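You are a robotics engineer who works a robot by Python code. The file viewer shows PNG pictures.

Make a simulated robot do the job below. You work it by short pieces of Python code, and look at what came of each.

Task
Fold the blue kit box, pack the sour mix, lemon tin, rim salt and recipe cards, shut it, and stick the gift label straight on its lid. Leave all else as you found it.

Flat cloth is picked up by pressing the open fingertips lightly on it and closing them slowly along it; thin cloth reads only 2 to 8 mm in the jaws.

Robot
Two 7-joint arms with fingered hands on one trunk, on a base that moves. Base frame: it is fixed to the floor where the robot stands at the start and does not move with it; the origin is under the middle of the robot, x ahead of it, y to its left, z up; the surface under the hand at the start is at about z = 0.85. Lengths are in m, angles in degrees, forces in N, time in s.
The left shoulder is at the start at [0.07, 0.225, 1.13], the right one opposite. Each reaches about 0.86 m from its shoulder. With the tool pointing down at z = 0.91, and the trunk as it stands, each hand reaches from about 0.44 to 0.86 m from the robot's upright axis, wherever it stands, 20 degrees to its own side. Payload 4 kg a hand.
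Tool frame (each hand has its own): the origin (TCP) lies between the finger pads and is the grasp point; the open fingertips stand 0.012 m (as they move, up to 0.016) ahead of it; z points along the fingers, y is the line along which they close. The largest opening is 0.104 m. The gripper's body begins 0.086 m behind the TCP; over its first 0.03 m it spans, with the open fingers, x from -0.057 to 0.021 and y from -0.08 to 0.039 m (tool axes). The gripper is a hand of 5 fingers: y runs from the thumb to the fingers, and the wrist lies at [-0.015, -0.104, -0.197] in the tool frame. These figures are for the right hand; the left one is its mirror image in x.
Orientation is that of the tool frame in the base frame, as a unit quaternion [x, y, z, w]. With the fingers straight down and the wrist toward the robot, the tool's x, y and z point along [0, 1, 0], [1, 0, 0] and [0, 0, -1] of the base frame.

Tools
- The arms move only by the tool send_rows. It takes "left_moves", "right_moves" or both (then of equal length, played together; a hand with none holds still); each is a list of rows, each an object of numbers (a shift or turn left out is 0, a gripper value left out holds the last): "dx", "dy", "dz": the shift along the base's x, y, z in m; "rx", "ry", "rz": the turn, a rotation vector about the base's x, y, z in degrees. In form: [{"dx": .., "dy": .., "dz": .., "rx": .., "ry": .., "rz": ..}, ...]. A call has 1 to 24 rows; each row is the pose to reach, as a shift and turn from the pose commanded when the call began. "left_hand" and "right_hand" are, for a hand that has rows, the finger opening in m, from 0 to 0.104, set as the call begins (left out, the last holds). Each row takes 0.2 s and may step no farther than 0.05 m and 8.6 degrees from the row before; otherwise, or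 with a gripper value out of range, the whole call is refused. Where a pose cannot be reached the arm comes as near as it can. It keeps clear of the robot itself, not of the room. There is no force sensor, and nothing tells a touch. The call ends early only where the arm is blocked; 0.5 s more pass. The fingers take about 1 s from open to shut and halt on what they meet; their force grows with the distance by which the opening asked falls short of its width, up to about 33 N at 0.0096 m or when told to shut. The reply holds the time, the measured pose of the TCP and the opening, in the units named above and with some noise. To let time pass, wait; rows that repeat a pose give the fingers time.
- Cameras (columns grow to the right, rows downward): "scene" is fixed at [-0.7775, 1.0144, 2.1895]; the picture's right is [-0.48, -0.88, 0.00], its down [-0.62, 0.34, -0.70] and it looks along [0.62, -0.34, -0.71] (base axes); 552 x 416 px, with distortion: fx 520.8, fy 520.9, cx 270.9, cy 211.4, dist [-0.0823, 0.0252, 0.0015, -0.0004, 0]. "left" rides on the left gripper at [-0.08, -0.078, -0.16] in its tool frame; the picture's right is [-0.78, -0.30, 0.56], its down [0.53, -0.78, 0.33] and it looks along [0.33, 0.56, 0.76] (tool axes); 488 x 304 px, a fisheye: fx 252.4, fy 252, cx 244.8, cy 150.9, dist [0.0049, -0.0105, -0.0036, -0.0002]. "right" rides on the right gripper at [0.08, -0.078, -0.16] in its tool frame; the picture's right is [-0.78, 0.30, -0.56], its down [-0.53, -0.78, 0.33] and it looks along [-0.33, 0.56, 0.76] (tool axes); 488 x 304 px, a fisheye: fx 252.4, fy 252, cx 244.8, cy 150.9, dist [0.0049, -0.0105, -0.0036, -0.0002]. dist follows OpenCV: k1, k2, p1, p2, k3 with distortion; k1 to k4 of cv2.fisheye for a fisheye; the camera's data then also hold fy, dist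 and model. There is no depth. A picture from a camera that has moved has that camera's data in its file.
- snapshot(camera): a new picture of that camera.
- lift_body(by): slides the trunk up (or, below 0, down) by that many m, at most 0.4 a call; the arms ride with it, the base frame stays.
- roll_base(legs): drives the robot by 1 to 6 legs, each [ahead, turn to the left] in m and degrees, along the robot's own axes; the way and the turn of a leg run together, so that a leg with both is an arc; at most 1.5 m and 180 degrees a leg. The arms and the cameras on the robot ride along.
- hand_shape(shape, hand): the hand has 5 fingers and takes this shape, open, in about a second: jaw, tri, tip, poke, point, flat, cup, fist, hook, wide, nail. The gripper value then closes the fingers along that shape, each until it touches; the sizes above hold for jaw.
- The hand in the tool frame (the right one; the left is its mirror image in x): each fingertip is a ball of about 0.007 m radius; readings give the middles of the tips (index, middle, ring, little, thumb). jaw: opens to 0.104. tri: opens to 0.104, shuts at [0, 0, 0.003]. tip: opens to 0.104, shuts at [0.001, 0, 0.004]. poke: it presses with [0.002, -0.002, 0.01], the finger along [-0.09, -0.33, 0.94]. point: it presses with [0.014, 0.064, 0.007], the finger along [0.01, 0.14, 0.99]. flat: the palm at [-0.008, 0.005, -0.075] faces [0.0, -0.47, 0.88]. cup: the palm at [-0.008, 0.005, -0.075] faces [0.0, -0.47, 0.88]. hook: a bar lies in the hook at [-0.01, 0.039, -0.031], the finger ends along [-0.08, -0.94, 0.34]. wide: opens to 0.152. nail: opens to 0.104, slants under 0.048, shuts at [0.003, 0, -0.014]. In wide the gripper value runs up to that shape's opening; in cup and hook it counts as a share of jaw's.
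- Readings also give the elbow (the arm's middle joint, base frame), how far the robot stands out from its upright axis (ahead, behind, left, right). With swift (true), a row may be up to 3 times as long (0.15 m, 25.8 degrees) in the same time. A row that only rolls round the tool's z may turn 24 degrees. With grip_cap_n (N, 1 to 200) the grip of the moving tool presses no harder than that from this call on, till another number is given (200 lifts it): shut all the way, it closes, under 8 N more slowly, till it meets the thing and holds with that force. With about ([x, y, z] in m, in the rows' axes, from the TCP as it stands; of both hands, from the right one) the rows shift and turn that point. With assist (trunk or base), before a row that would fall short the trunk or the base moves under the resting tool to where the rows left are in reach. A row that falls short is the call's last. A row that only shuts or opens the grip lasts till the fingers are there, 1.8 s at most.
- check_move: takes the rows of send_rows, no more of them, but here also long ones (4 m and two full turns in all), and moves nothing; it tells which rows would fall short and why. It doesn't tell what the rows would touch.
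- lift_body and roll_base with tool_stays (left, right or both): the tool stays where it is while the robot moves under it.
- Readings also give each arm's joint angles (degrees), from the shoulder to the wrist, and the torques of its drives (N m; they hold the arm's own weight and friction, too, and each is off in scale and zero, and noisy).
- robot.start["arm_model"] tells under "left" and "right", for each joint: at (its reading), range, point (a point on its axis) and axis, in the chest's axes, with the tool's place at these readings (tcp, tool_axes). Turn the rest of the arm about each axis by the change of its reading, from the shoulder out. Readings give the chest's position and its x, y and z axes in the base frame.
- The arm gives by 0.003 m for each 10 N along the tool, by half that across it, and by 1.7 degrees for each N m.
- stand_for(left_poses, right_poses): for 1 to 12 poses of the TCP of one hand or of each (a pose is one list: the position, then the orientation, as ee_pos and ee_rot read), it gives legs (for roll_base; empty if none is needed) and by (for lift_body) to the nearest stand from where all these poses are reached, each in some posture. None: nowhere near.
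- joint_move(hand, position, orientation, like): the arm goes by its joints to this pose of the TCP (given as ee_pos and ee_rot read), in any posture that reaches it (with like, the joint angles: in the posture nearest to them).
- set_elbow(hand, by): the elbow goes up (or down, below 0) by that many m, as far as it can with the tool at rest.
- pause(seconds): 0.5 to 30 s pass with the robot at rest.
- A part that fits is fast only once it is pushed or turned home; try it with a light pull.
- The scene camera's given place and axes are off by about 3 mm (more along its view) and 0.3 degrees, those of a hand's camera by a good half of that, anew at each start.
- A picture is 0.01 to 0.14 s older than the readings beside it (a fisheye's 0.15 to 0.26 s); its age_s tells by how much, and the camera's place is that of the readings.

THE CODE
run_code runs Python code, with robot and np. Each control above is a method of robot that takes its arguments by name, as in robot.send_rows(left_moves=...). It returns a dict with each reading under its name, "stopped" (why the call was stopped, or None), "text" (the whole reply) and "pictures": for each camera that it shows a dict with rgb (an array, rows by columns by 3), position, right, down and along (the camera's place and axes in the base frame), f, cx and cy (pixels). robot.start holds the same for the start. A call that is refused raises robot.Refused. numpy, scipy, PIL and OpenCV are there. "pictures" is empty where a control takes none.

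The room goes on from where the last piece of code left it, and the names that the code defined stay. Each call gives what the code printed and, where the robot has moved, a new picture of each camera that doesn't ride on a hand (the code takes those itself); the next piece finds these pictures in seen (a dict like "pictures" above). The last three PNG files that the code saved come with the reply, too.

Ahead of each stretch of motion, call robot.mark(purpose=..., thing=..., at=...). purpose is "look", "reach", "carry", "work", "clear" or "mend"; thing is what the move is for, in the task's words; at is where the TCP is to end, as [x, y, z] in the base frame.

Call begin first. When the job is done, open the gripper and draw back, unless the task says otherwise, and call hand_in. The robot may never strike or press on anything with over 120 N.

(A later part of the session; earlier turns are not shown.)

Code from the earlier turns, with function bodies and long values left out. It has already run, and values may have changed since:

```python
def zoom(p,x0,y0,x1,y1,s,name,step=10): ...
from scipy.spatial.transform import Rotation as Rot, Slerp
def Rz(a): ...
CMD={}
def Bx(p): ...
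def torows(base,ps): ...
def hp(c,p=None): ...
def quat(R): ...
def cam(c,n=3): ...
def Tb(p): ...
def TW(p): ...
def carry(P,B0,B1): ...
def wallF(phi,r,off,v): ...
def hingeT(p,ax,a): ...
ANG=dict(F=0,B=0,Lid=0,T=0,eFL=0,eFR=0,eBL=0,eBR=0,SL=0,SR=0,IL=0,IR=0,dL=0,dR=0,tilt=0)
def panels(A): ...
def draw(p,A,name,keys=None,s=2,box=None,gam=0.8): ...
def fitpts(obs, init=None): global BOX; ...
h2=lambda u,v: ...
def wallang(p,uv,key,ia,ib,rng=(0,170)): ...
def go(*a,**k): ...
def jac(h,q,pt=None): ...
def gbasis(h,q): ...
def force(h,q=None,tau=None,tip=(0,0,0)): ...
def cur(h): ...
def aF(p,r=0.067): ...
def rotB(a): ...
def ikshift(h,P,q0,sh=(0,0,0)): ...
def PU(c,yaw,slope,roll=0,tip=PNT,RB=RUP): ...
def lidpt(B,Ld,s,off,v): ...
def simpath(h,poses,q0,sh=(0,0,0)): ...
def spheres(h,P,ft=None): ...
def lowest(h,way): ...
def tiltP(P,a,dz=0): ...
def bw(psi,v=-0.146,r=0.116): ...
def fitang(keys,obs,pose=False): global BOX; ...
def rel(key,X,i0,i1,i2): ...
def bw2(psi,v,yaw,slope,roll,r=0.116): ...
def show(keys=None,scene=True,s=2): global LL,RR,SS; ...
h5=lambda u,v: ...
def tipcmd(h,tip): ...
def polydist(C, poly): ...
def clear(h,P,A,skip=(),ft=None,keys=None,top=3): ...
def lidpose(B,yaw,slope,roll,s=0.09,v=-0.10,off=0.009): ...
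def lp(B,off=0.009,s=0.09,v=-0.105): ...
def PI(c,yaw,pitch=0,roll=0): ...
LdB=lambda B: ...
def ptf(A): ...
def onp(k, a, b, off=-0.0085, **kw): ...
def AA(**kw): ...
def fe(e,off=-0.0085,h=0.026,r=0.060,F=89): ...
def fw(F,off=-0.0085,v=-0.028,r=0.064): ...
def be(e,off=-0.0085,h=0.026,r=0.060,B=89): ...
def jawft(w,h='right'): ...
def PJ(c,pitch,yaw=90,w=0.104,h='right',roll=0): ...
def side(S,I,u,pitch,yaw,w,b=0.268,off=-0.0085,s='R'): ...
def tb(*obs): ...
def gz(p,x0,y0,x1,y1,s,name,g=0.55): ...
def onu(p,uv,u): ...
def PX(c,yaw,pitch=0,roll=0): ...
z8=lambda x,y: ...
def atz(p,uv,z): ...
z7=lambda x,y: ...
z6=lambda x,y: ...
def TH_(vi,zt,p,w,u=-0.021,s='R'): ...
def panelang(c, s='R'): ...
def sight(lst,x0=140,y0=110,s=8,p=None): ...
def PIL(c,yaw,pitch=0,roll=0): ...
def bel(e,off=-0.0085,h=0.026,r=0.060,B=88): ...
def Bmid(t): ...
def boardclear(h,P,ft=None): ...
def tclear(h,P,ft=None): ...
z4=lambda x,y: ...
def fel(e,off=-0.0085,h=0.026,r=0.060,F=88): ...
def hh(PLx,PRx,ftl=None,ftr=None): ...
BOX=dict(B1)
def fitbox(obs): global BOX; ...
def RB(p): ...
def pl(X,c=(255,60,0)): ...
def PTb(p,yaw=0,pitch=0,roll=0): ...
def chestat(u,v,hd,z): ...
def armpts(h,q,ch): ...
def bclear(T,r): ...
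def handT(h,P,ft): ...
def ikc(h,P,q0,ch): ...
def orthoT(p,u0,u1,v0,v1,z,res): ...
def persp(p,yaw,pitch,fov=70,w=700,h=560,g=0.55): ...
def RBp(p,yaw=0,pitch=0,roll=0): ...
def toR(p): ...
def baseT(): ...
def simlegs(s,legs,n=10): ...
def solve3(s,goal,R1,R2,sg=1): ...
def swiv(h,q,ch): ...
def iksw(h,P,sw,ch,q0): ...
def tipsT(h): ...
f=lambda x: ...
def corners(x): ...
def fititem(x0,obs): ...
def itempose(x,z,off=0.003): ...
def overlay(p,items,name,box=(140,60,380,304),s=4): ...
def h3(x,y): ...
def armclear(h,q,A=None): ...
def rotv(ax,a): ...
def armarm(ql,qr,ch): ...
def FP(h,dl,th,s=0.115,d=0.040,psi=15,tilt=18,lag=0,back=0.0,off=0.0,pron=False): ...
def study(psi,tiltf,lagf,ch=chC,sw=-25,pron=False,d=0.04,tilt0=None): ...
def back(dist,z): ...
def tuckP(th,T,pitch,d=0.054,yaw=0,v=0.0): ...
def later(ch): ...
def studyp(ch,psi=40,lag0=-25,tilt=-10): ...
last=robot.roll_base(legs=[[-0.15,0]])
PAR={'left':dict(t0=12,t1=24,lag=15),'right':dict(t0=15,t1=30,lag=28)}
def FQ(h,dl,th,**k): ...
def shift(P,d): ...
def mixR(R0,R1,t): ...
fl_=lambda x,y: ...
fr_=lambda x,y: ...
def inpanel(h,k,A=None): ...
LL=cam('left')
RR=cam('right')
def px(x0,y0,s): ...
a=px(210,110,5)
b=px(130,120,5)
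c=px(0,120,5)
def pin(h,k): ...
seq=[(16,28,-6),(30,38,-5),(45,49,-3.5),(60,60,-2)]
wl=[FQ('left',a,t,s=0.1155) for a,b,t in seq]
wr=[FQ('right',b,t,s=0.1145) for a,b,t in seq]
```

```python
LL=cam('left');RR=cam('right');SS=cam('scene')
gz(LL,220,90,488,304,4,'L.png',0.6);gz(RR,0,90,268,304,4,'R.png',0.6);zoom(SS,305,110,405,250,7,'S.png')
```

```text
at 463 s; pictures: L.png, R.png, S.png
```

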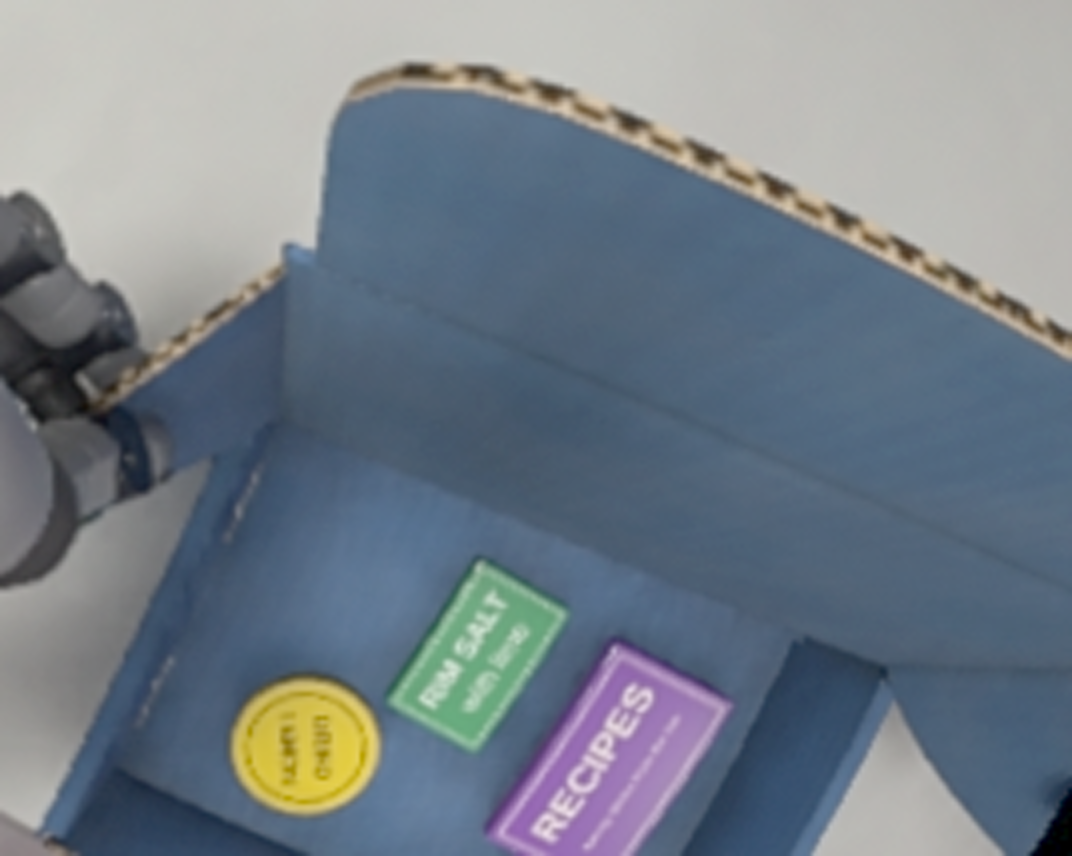

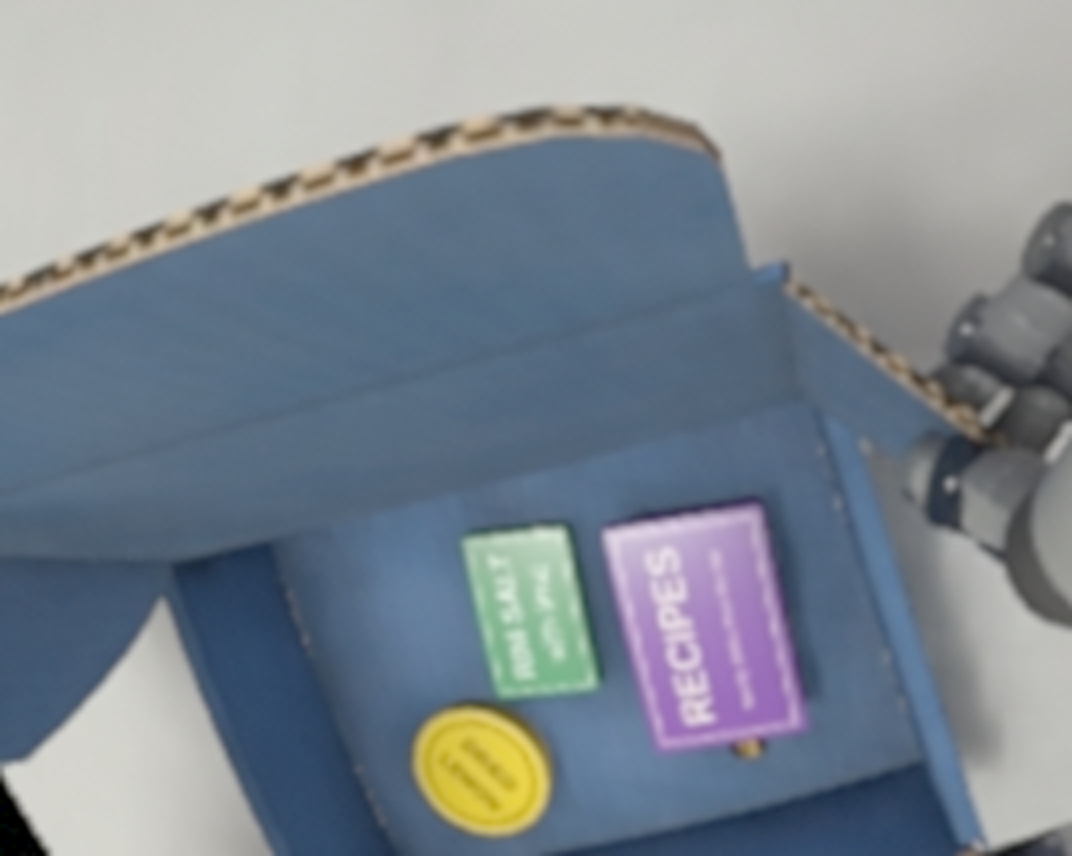

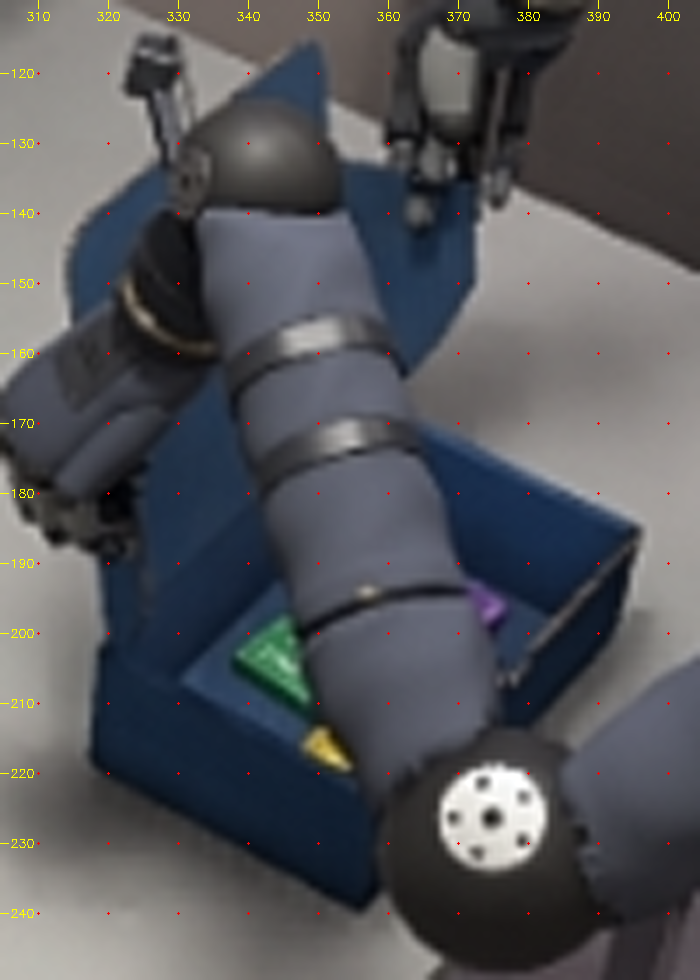

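```python
a=px(220,90,4);b=px(0,90,4)
fitang(['Lid','dL','dR','T'],[(LL,a(130,380),'dL',(4,5)),(LL,a(280,270),'dL',5),(LL,a(287,246),'Lid',2),(RR,b(960,415),'dR',(4,5)),(RR,b(790,287),'dR',5),(RR,b(785,266),'Lid',3),(LL,a(40,830),'SL',1),(RR,b(979,838),'SR',1),(LL,a(888,677),'SR',2),(RR,b(168,577),'SL',2),(LL,a(700,157),'T',(4,5)),(RR,b(300,182),'T',(4,5)),(LL,a(1000,850),'dR',(1,2)),(RR,b(30,755),'dL',3)],pose=True)
print(Tb(BOX['O']),BOX['th']);draw(LL,ANG,'L.png');draw(RR,ANG,'R.png');draw(SS,ANG,'S.png',None,5,(260,100,460,290))
print(pin('left','dL'),pin('right','dR'))
```

```text
{'Lid': -9.6, 'dL': 55.2, 'dR': 48.8, 'T': -0.5} [-18.4052  -6.2172  -0.0099] res [ 2.1 -1.3 -0.3 -0.4 -0.1 -2.9  1.6  0.2 -0.3  0.4  0.1 -1.5  2.6 -0.2  1.9 -1.2 -2.1 -0.   0.5 -0.5 -3.2  0.2  3.1]
[ 0.1335 -0.0073  0.    ] 22.646407859632472
[array([116.7, 151. ,   1.9]), array([113.8, 149.8,   2.2])] [array([ 112.4, -153.8,    0.8]), array([ 112.8, -151. ,    4. ])]
at 463 s; pictures: L.png, R.png, S.png
```

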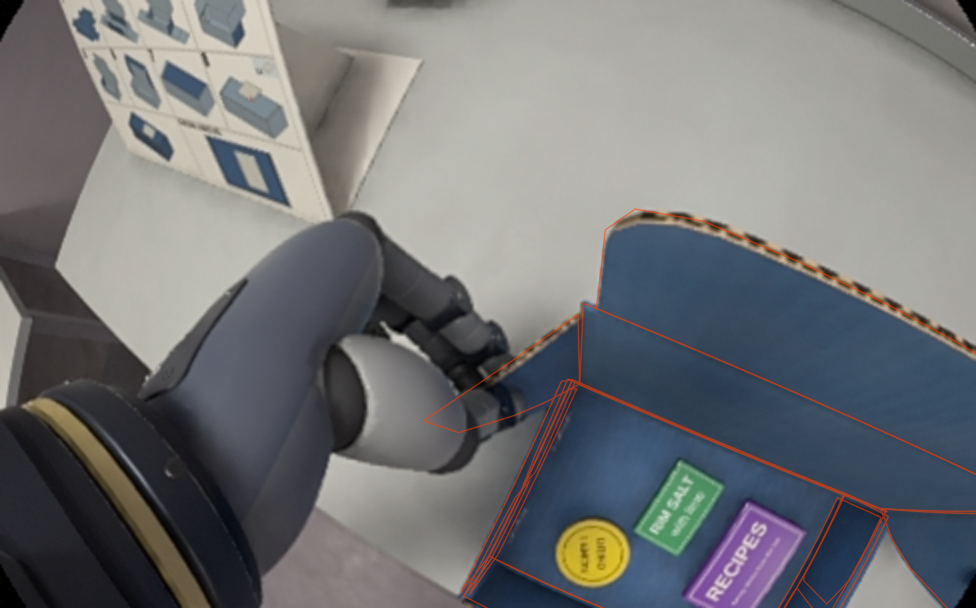

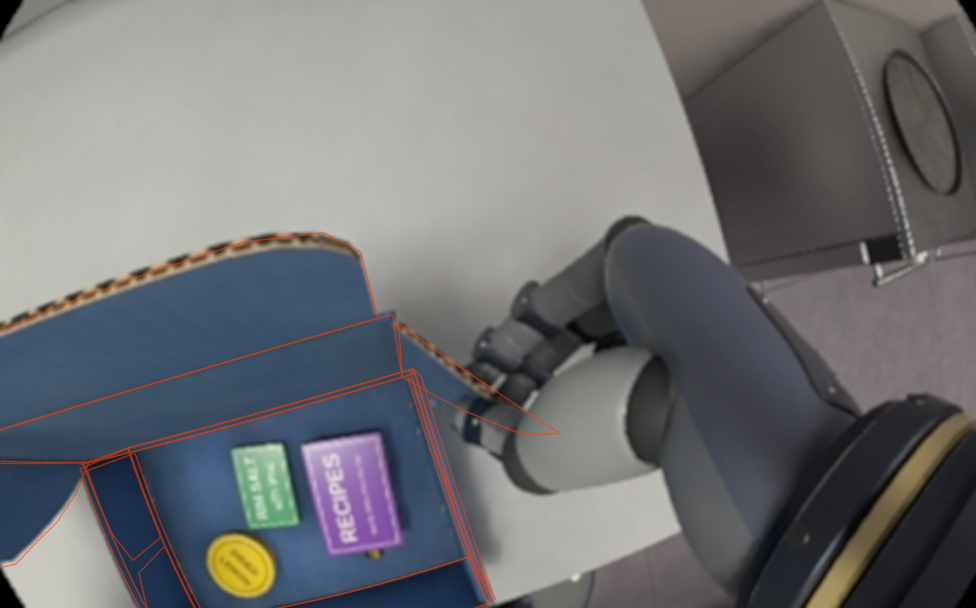

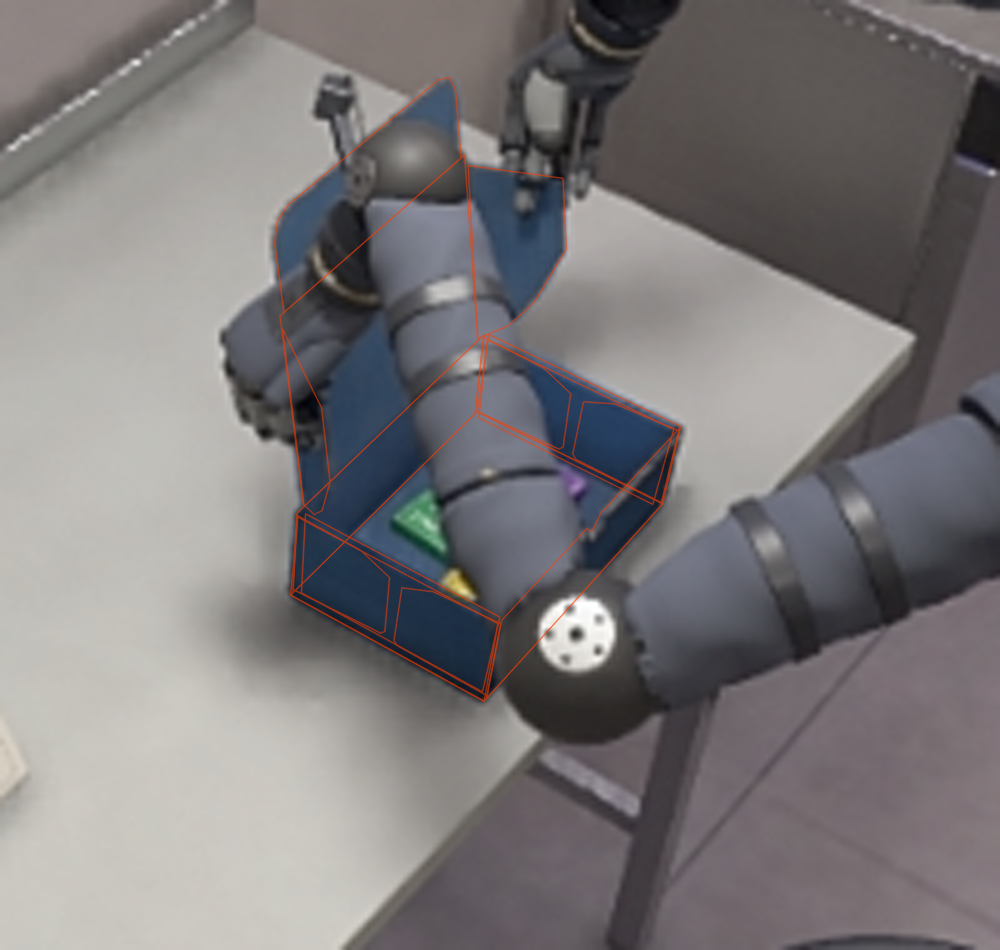

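```python
PIN={'left':(0.1167,0.0375),'right':(0.1128,0.0395)}
def FQ2(h,dl,th,lead=7,dr=0.003,back=0.0):
    P=FQ(h,dl,th,s=PIN[h][0]-dr,d=PIN[h][1],back=back);c=P[0]+P[1]@[0,0,0.003];R=rotv(Rz(BOX['th'])@[0,-1,0],lead)@P[1]
    return (c-R@[0,0,0.003],R)
for h in ('left','right'): print(h,((FQ2(h,58,-9.6)[0]-CMD[h][0])*1000).round(1),np.degrees(Rot.from_matrix(FQ2(h,60,-9.6)[1]@CMD[h][1].T).magnitude()))
seq=[(72,-9),(86,-8),(100,-7)]
wl=[FQ2('left',a,t) for a,t in seq];wr=[FQ2('right',a,t) for a,t in seq]
r=robot.check_move(left_moves=torows(CMD['left'],wl+[FQ2('left',96,t,12) for t in (10,30,50)]),right_moves=torows(CMD['right'],wr+[FQ2('right',96,t,12) for t in (10,30,50)]));print(r['text'] if isinstance(r,dict) else r)
go(left=wl,right=wr,da=6.5)
ANG.update(dL=95,dR=95,Lid=-7)
print(force('left'),force('right'))
show()
```

```text
left [-1.5  0.7  0.1] 0.6000811912169252
right [-3.4 -1.  -2.3] 0.6000811912169179
every row is in reach
left fingertips at the last pose, as now bent (base frame): [[0.184, 0.193, 0.983], [0.178, 0.193, 0.968], [0.169, 0.191, 0.953], [0.155, 0.193, 0.942], [0.18, 0.18, 0.979]]
right fingertips at the last pose, as now bent (base frame): [[0.273, -0.017, 0.977], [0.271, -0.025, 0.962], [0.265, -0.032, 0.948], [0.259, -0.048, 0.94], [0.26, -0.014, 0.972]]
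left box [ 63.3 114.8 202.2] ypr [ 85.4 -21.8 -12.9] err [-1.4  6.1  2.7] 2.5deg w 0.0013 jaw q [  65   42  -61  106   54 -107  132] elb [-206.  317.  334.]
right box [  61.2 -120.3  199.7] ypr [-72.2 -27.5  13. ] err [ -1.3 -11.5   3.9] 3.2deg w 0.0044 jaw q [  68   21  -67  103   56 -110  150] elb [ -57. -428.  325.]
[ -1.8 -12.9  -2.1] [ 1.3 19.2 -8.2]
at 465 s; pictures: scene, L.png, R.png, S.png
```

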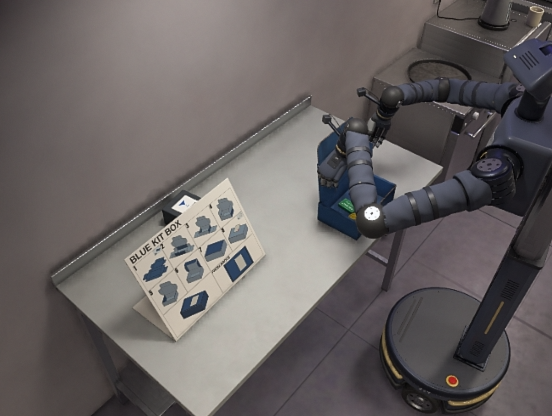

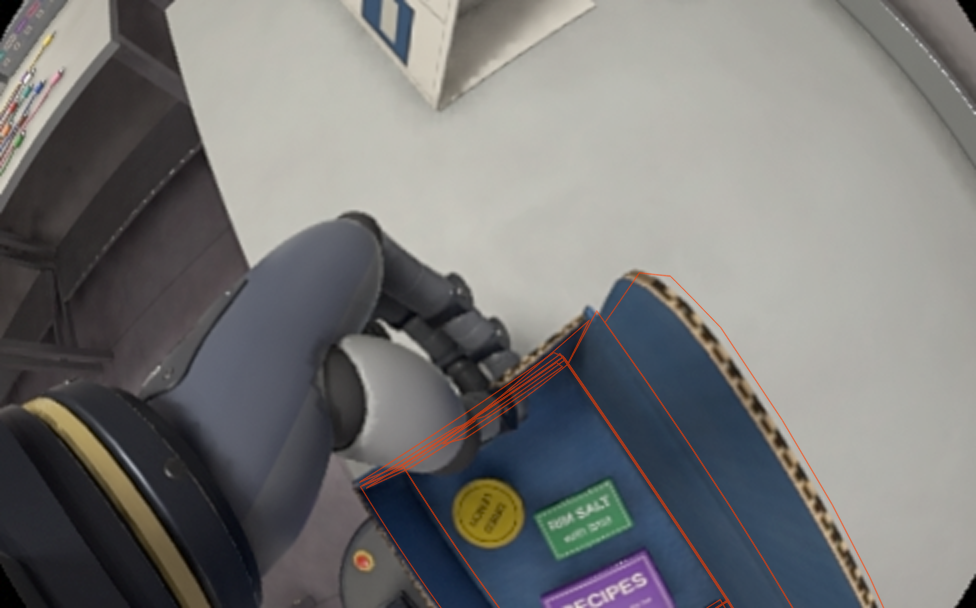

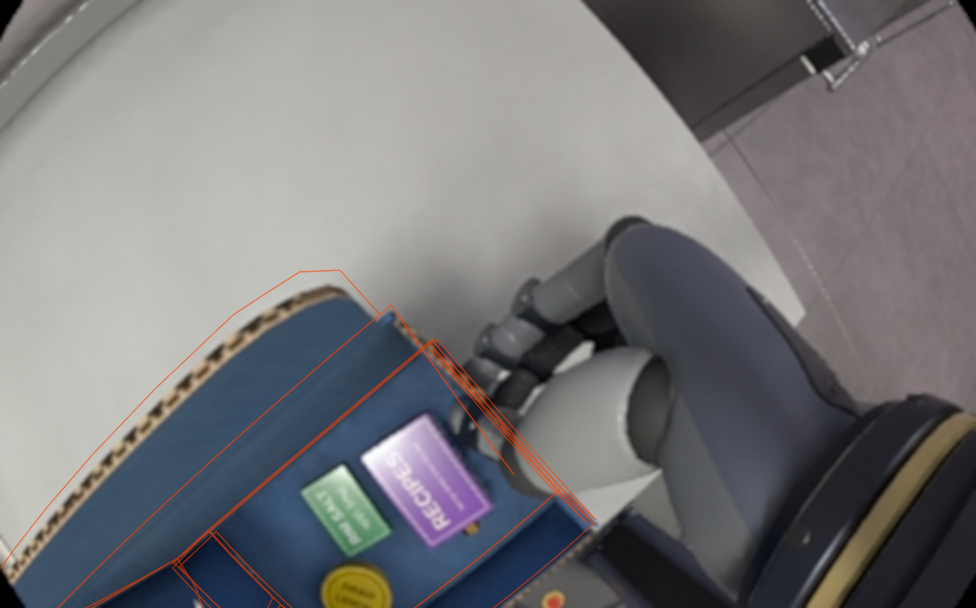

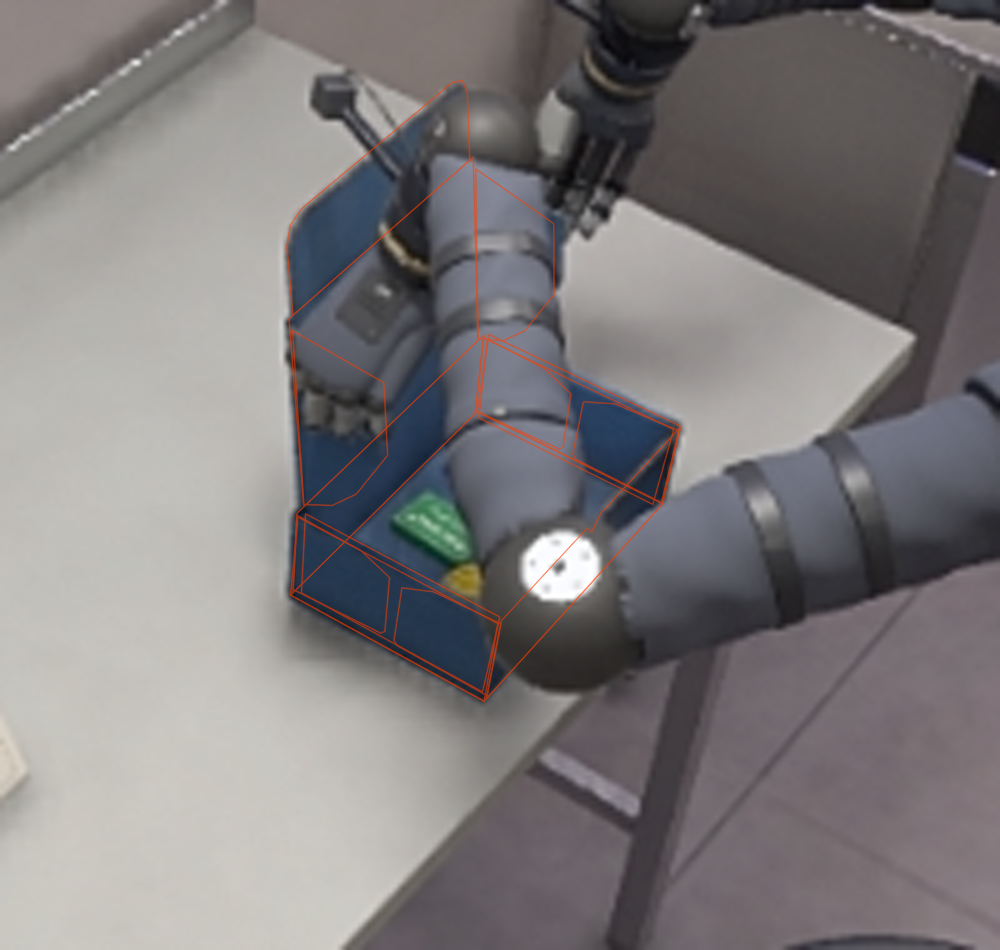

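```python
LL=cam('left');RR=cam('right');SS=cam('scene')
gz(LL,170,120,340,260,6,'L.png',0.55);gz(RR,140,130,310,280,6,'R.png',0.55);gz(RR,20,230,140,304,8,'R2.png',0.55)
print(inpanel('left','dL',AA(dL=89)),inpanel('right','dR',AA(dR=81)));print(last['left_fingertips'],last['right_fingertips'])
```

```text
[[114.9 145.2  -5.7]
 [109.2 160.5  -7.2]
 [108.7 178.4  -4.8]
 [112.2 196.2 -11. ]
 [119.3 152.9   5.8]] [[ 111.1 -147.    -5. ]
 [ 106.6 -163.5   -7.3]
 [ 105.9 -180.    -6.3]
 [ 109.4 -196.2  -15. ]
 [ 118.3 -154.5    7.8]]
[[-0.0061, 0.008, 0.0039], [0.0103, 0.0083, 0.0033], [0.0269, 0.0028, -0.0011], [0.0425, 0.0039, -0.0123], [-0.0013, -0.0055, 0.002]] [[0.0055, 0.0091, 0.0039], [-0.0117, 0.0078, 0.0024], [-0.0269, 0.0022, -0.0009], [-0.0418, 0.0035, -0.0121], [0.0033, -0.0071, 0.0018]]
at 465 s; pictures: L.png, R.png, R2.png
```

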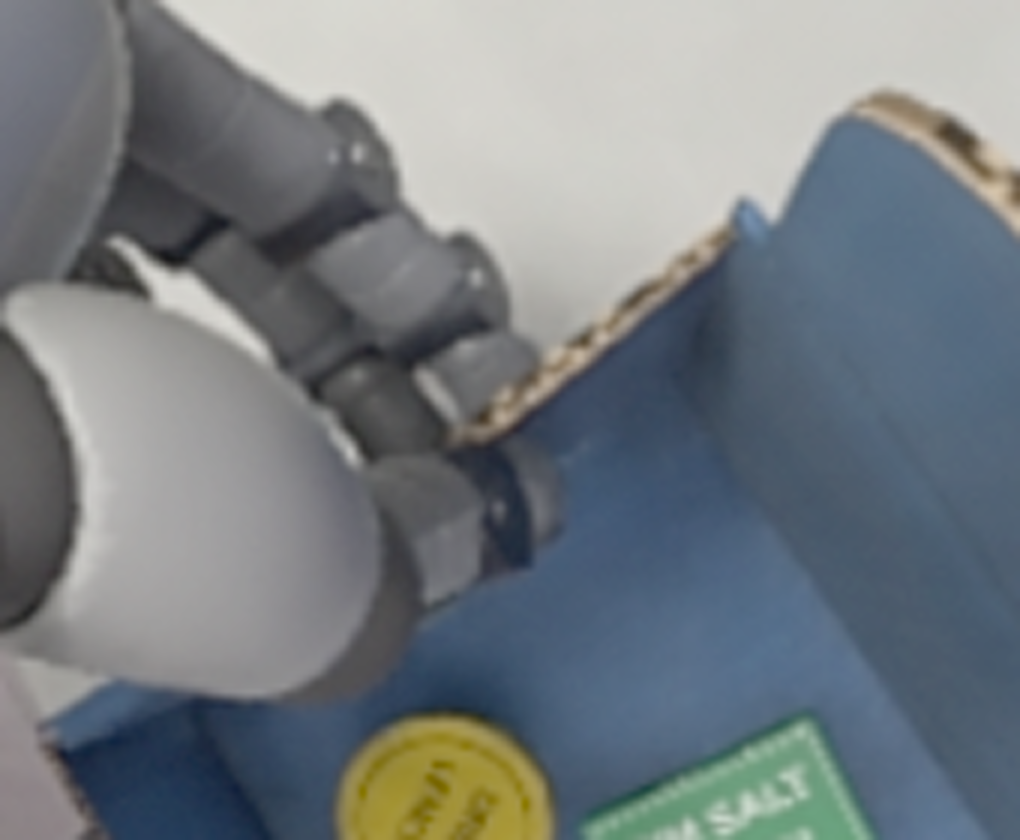

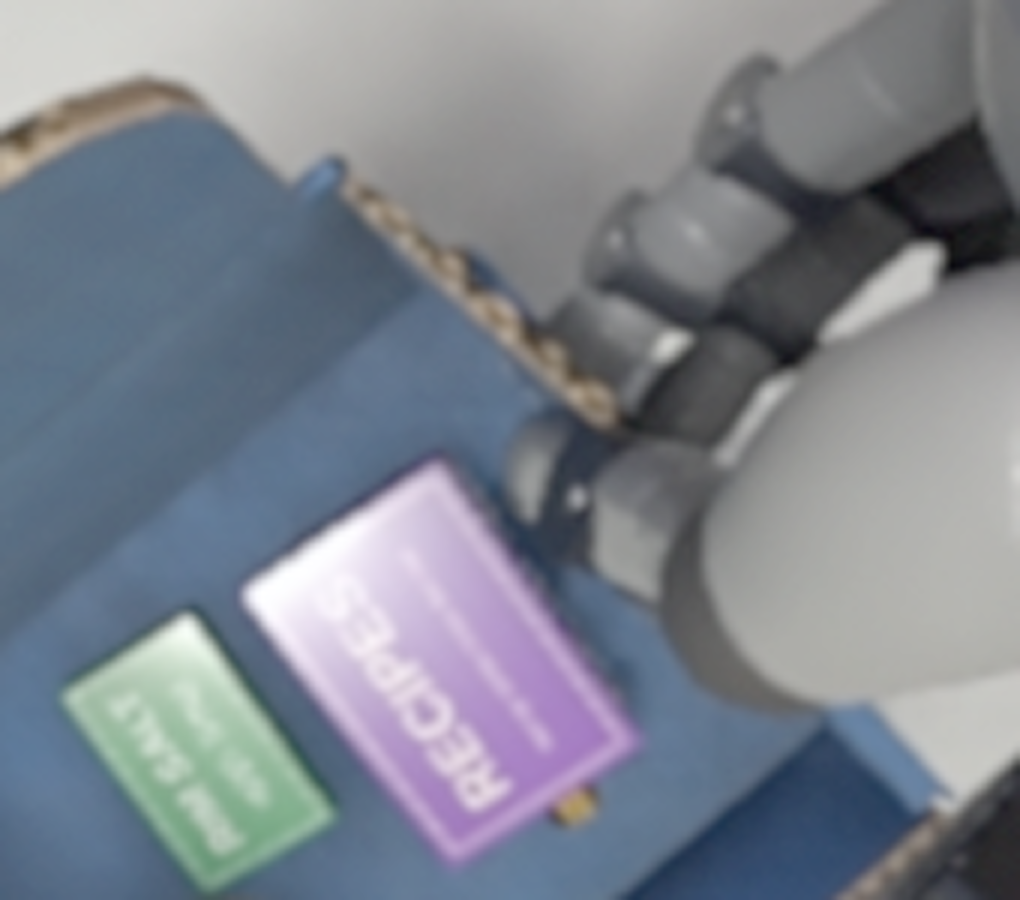

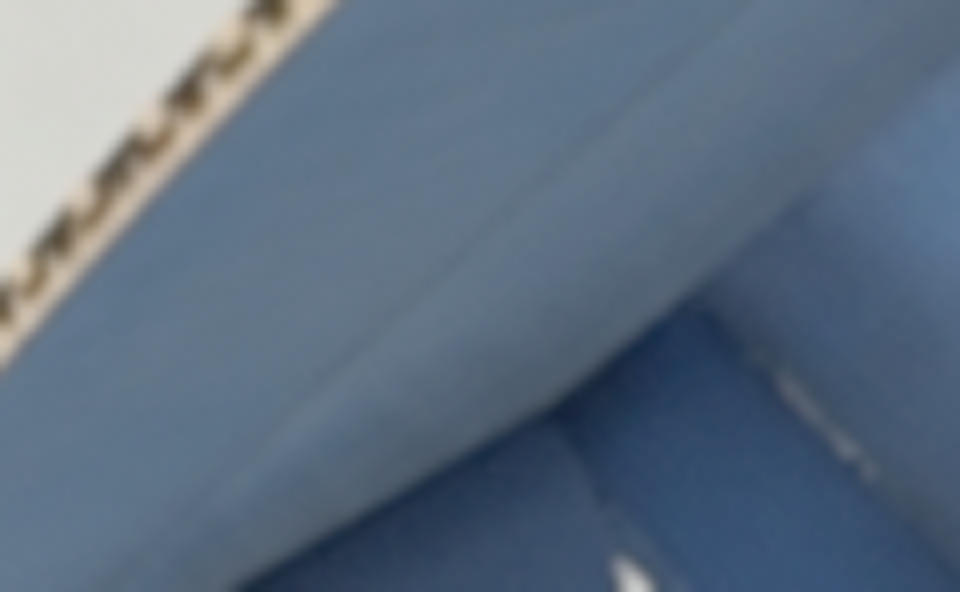

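```python
PAR['left'].update(t1=20,lag=8);PAR['right'].update(t1=26,lag=22)
go(left=FQ2('left',100,-6),right=FQ2('right',100,-6),lw=0.0,rw=0.0,grip_cap_n=14,hold=1)
print(force('left'),force('right'))
LL=cam('left');RR=cam('right');SS=cam('scene')
gz(LL,170,120,340,260,6,'L.png',0.55);gz(RR,140,130,310,280,6,'R.png',0.55);gz(RR,20,230,140,304,8,'R2.png',0.55)
```

```text
left box [ 61.6 110.8 200.6] ypr [ 92.2 -19.  -13.9] err [-0.8  2.3  1.3] 1.0deg w 0.0005 jaw q [  69   41  -68  107   55 -109  144] elb [-195.  312.  350.]
right box [  58.6 -114.6  197.8] ypr [-78.  -24.8  14.1] err [-1.7 -6.   2.3] 1.4deg w 0.0037 jaw q [  70   19  -72  103   56 -112  160] elb [ -50. -415.  334.]
[ 0.2 -7.4 -1.2] [ 1.5  9.4 -4.6]
at 466 s; pictures: scene, L.png, R.png, R2.png
```

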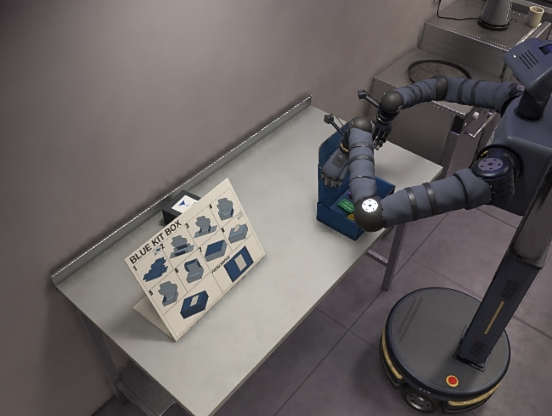

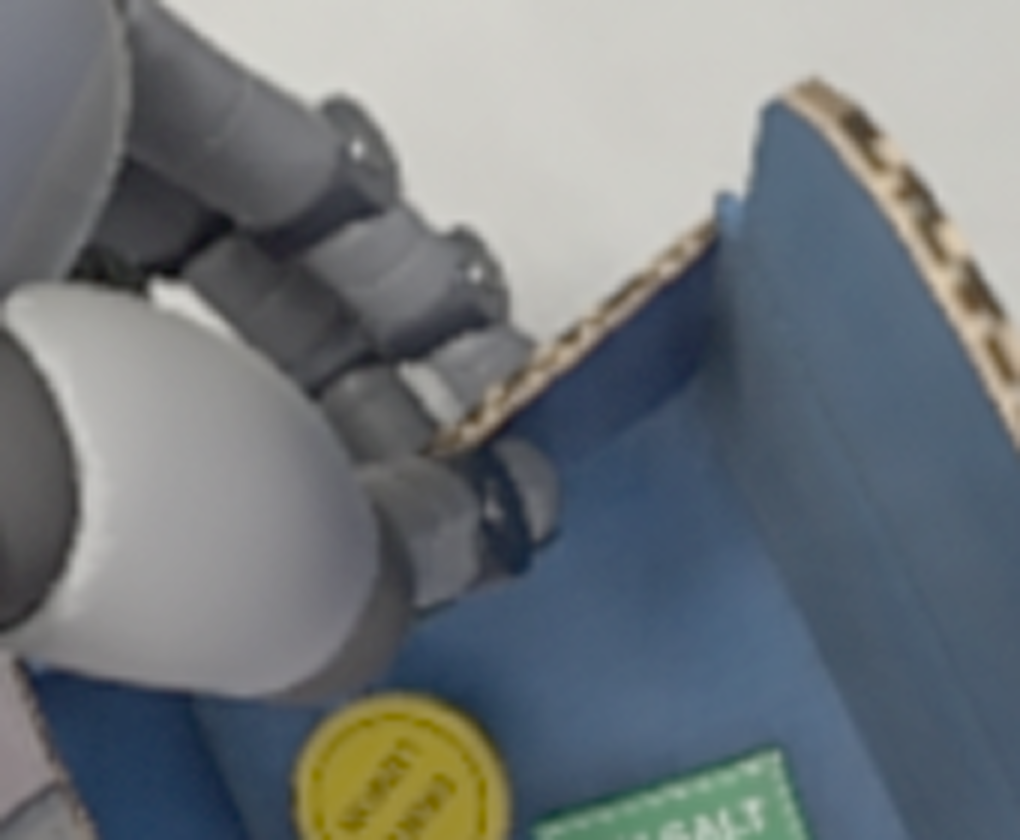

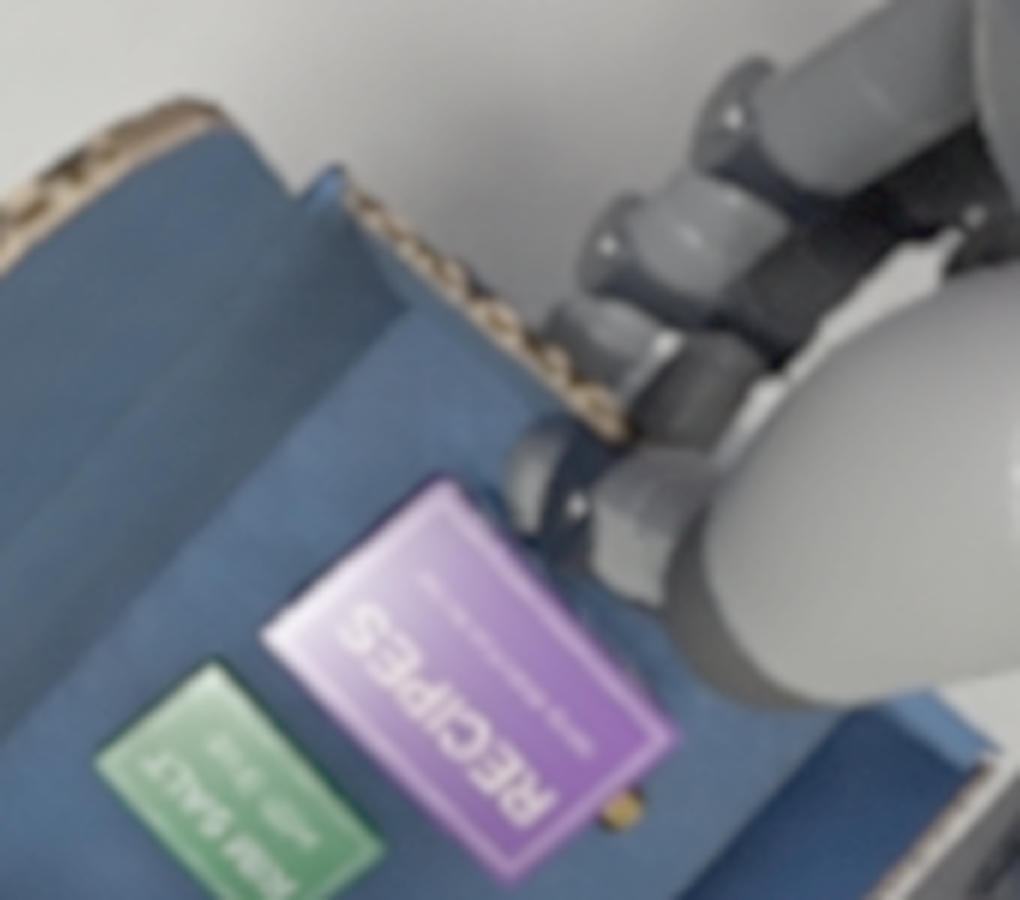

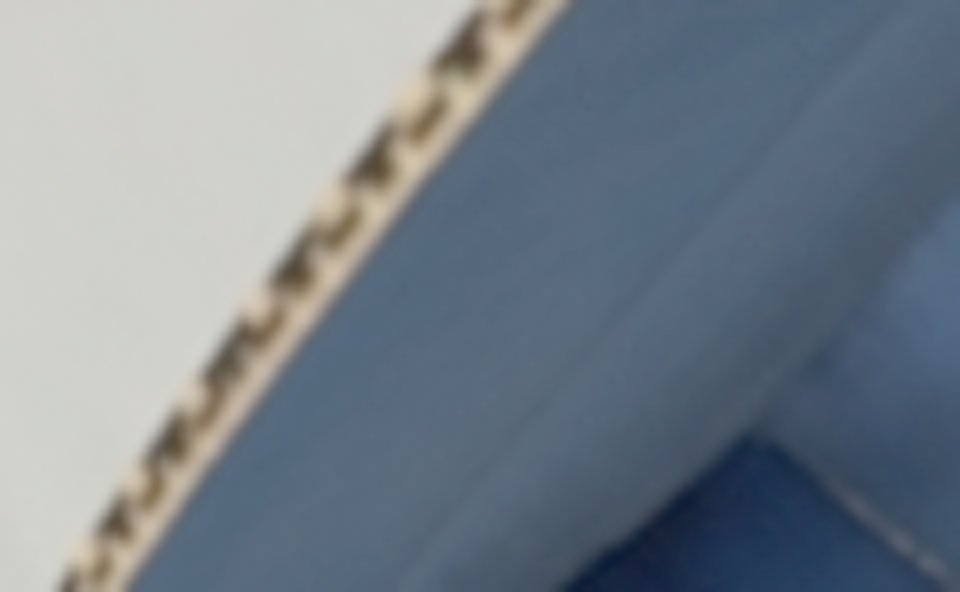

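```python
a=px(170,120,6);b=px(140,130,6);c=px(20,230,8)
ANG.update(dL=94,dR=89,Lid=-5)
fitang(['Lid','dL','dR','T'],[(LL,a(470,425),'dL',(4,5)),(LL,a(712,228),'dL',5),(LL,a(722,197),'Lid',2),(RR,b(595,405),'dR',(4,5)),(RR,b(345,197),'dR',5),(RR,b(335,170),'Lid',3),(LL,a(20,655),'SL',1),(RR,b(995,748),'SR',1),(LL,a(960,275),'T',(4,5)),(RR,c(330,225),'T',(4,5)),(LL,a(60,770),'F',(2,3)),(RR,b(910,865),'F',(5,6)),(RR,c(610,550),'Lid',1)],pose=True)
print(Tb(BOX['O']),BOX['th']);draw(LL,ANG,'L.png');draw(RR,ANG,'R.png');draw(SS,ANG,'S.png',None,5,(260,100,460,290))
print(pin('left','dL'),pin('right','dR'))
```

```text
{'Lid': -5.0, 'dL': 102.0, 'dR': 88.0, 'T': 1.8} [-2.0469  3.8903 -0.0588] res [-0.1 -1.2 -1.   0.2 -0.9  0.1  1.8 -0.8 -0.3 -0.7 -1.1 -1.7  0.  -0.3 -0.   0.   0.2  1.5  2.4 -0.8]
[ 0.133  -0.0029  0.    ] 22.58756607896944
[array([115.6, 150.6,   0.9]), array([114.4, 150.2,   3.4])] [array([ 112.5, -152.5,   -2.2]), array([ 110.5, -150.4,    3.8])]
at 466 s; pictures: L.png, R.png, S.png
```

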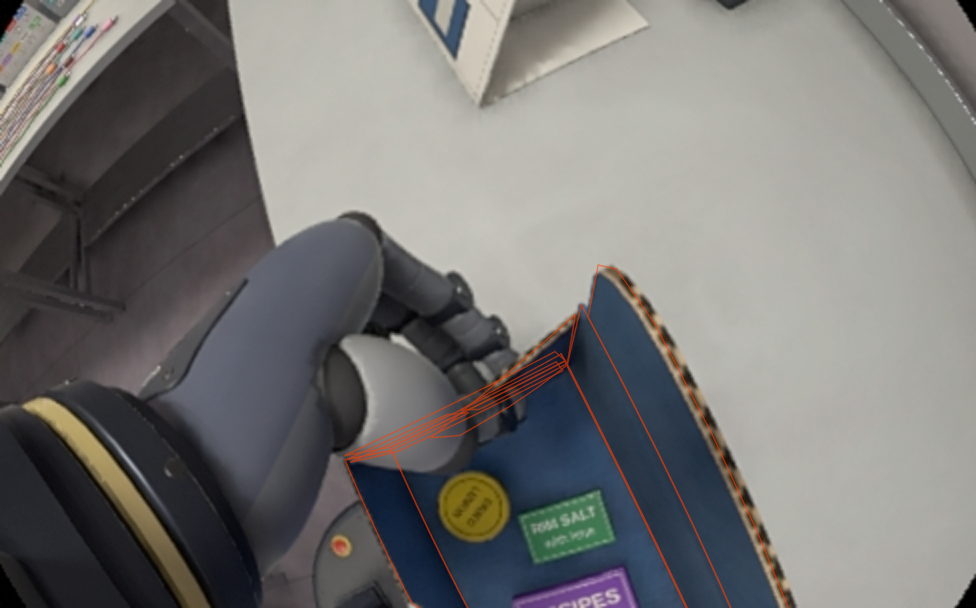

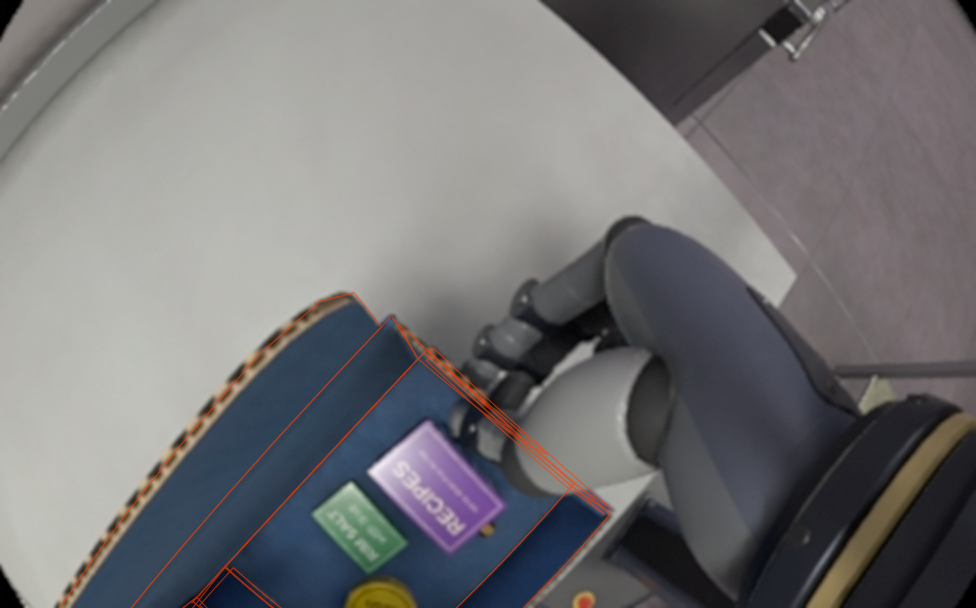

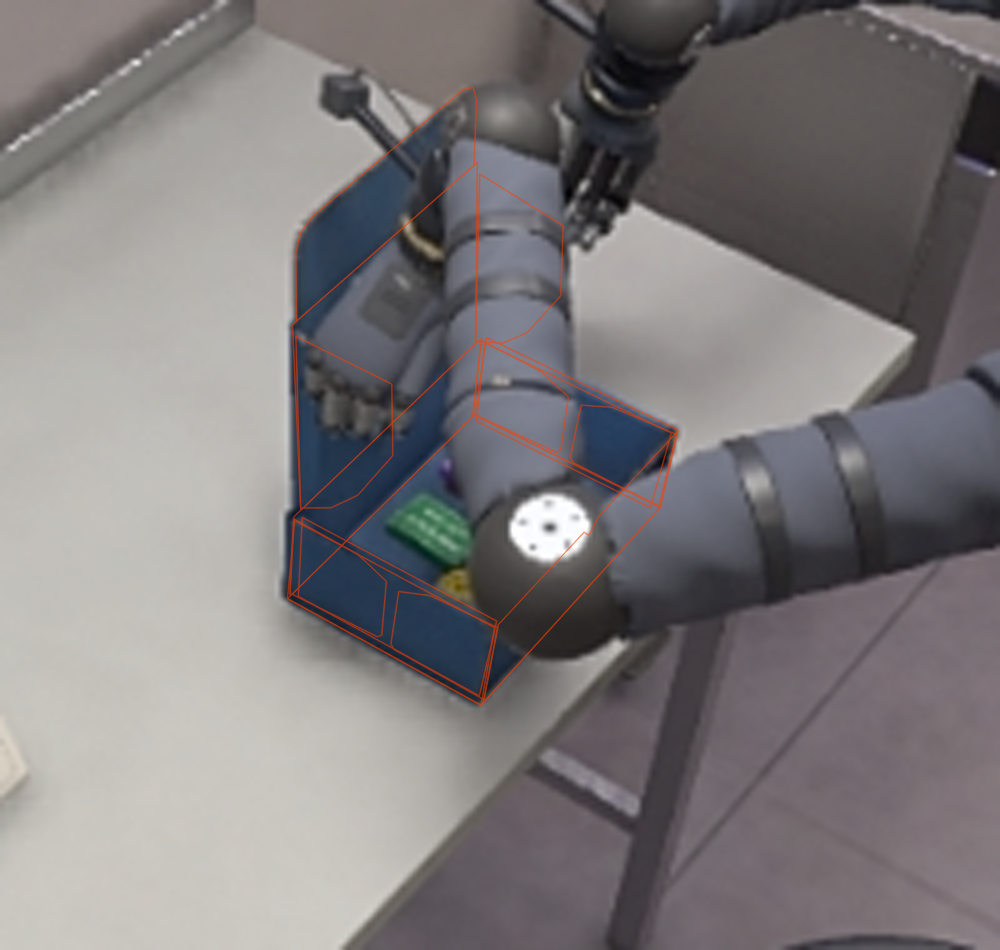

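```python
PAR['left'].update(t1=24,lag=18);PAR['right'].update(t1=26,lag=22)
PIN={'left':(0.1156,0.0366),'right':(0.1125,0.038)}
DL,DR=101,105
wl=[FQ2('left',DL,t,8,0.004) for t in (-3,6,14)];wr=[FQ2('right',DR,t,8,0.004) for t in (-3,6,14)]
robot.mark(purpose='work',thing='blue kit box lid',at=list(FQ2('right',DR,50)[0]))
go(left=wl,right=wr,da=5)
print(force('left'),force('right'))
ANG.update(dL=95,dR=93,Lid=13,T=0)
show()
gz(LL,170,120,340,260,6,'L2.png',0.55);gz(RR,140,130,310,280,6,'R2.png',0.55)
```

```text
left box [ 30.3 112.5 187.9] ypr [ 82.8 -20.7 -31.6] err [6.2 4.2 5.2] 3.5deg w 0.0 jaw q [ 58  55 -68 127  39 -91 145] elb [-276.  356.  337.]
right box [  33.2 -110.3  185.6] ypr [-82.7 -23.3  28.6] err [ 9.1 -4.8  6. ] 6.2deg w 0.0032 jaw q [  64   17  -77  114   38 -116  173] elb [ -64. -409.  305.]
[-3.2 -8.9 -0.5] [ 2.7  8.5 -1.1]
at 468 s; pictures: scene, S.png, L2.png, R2.png
```

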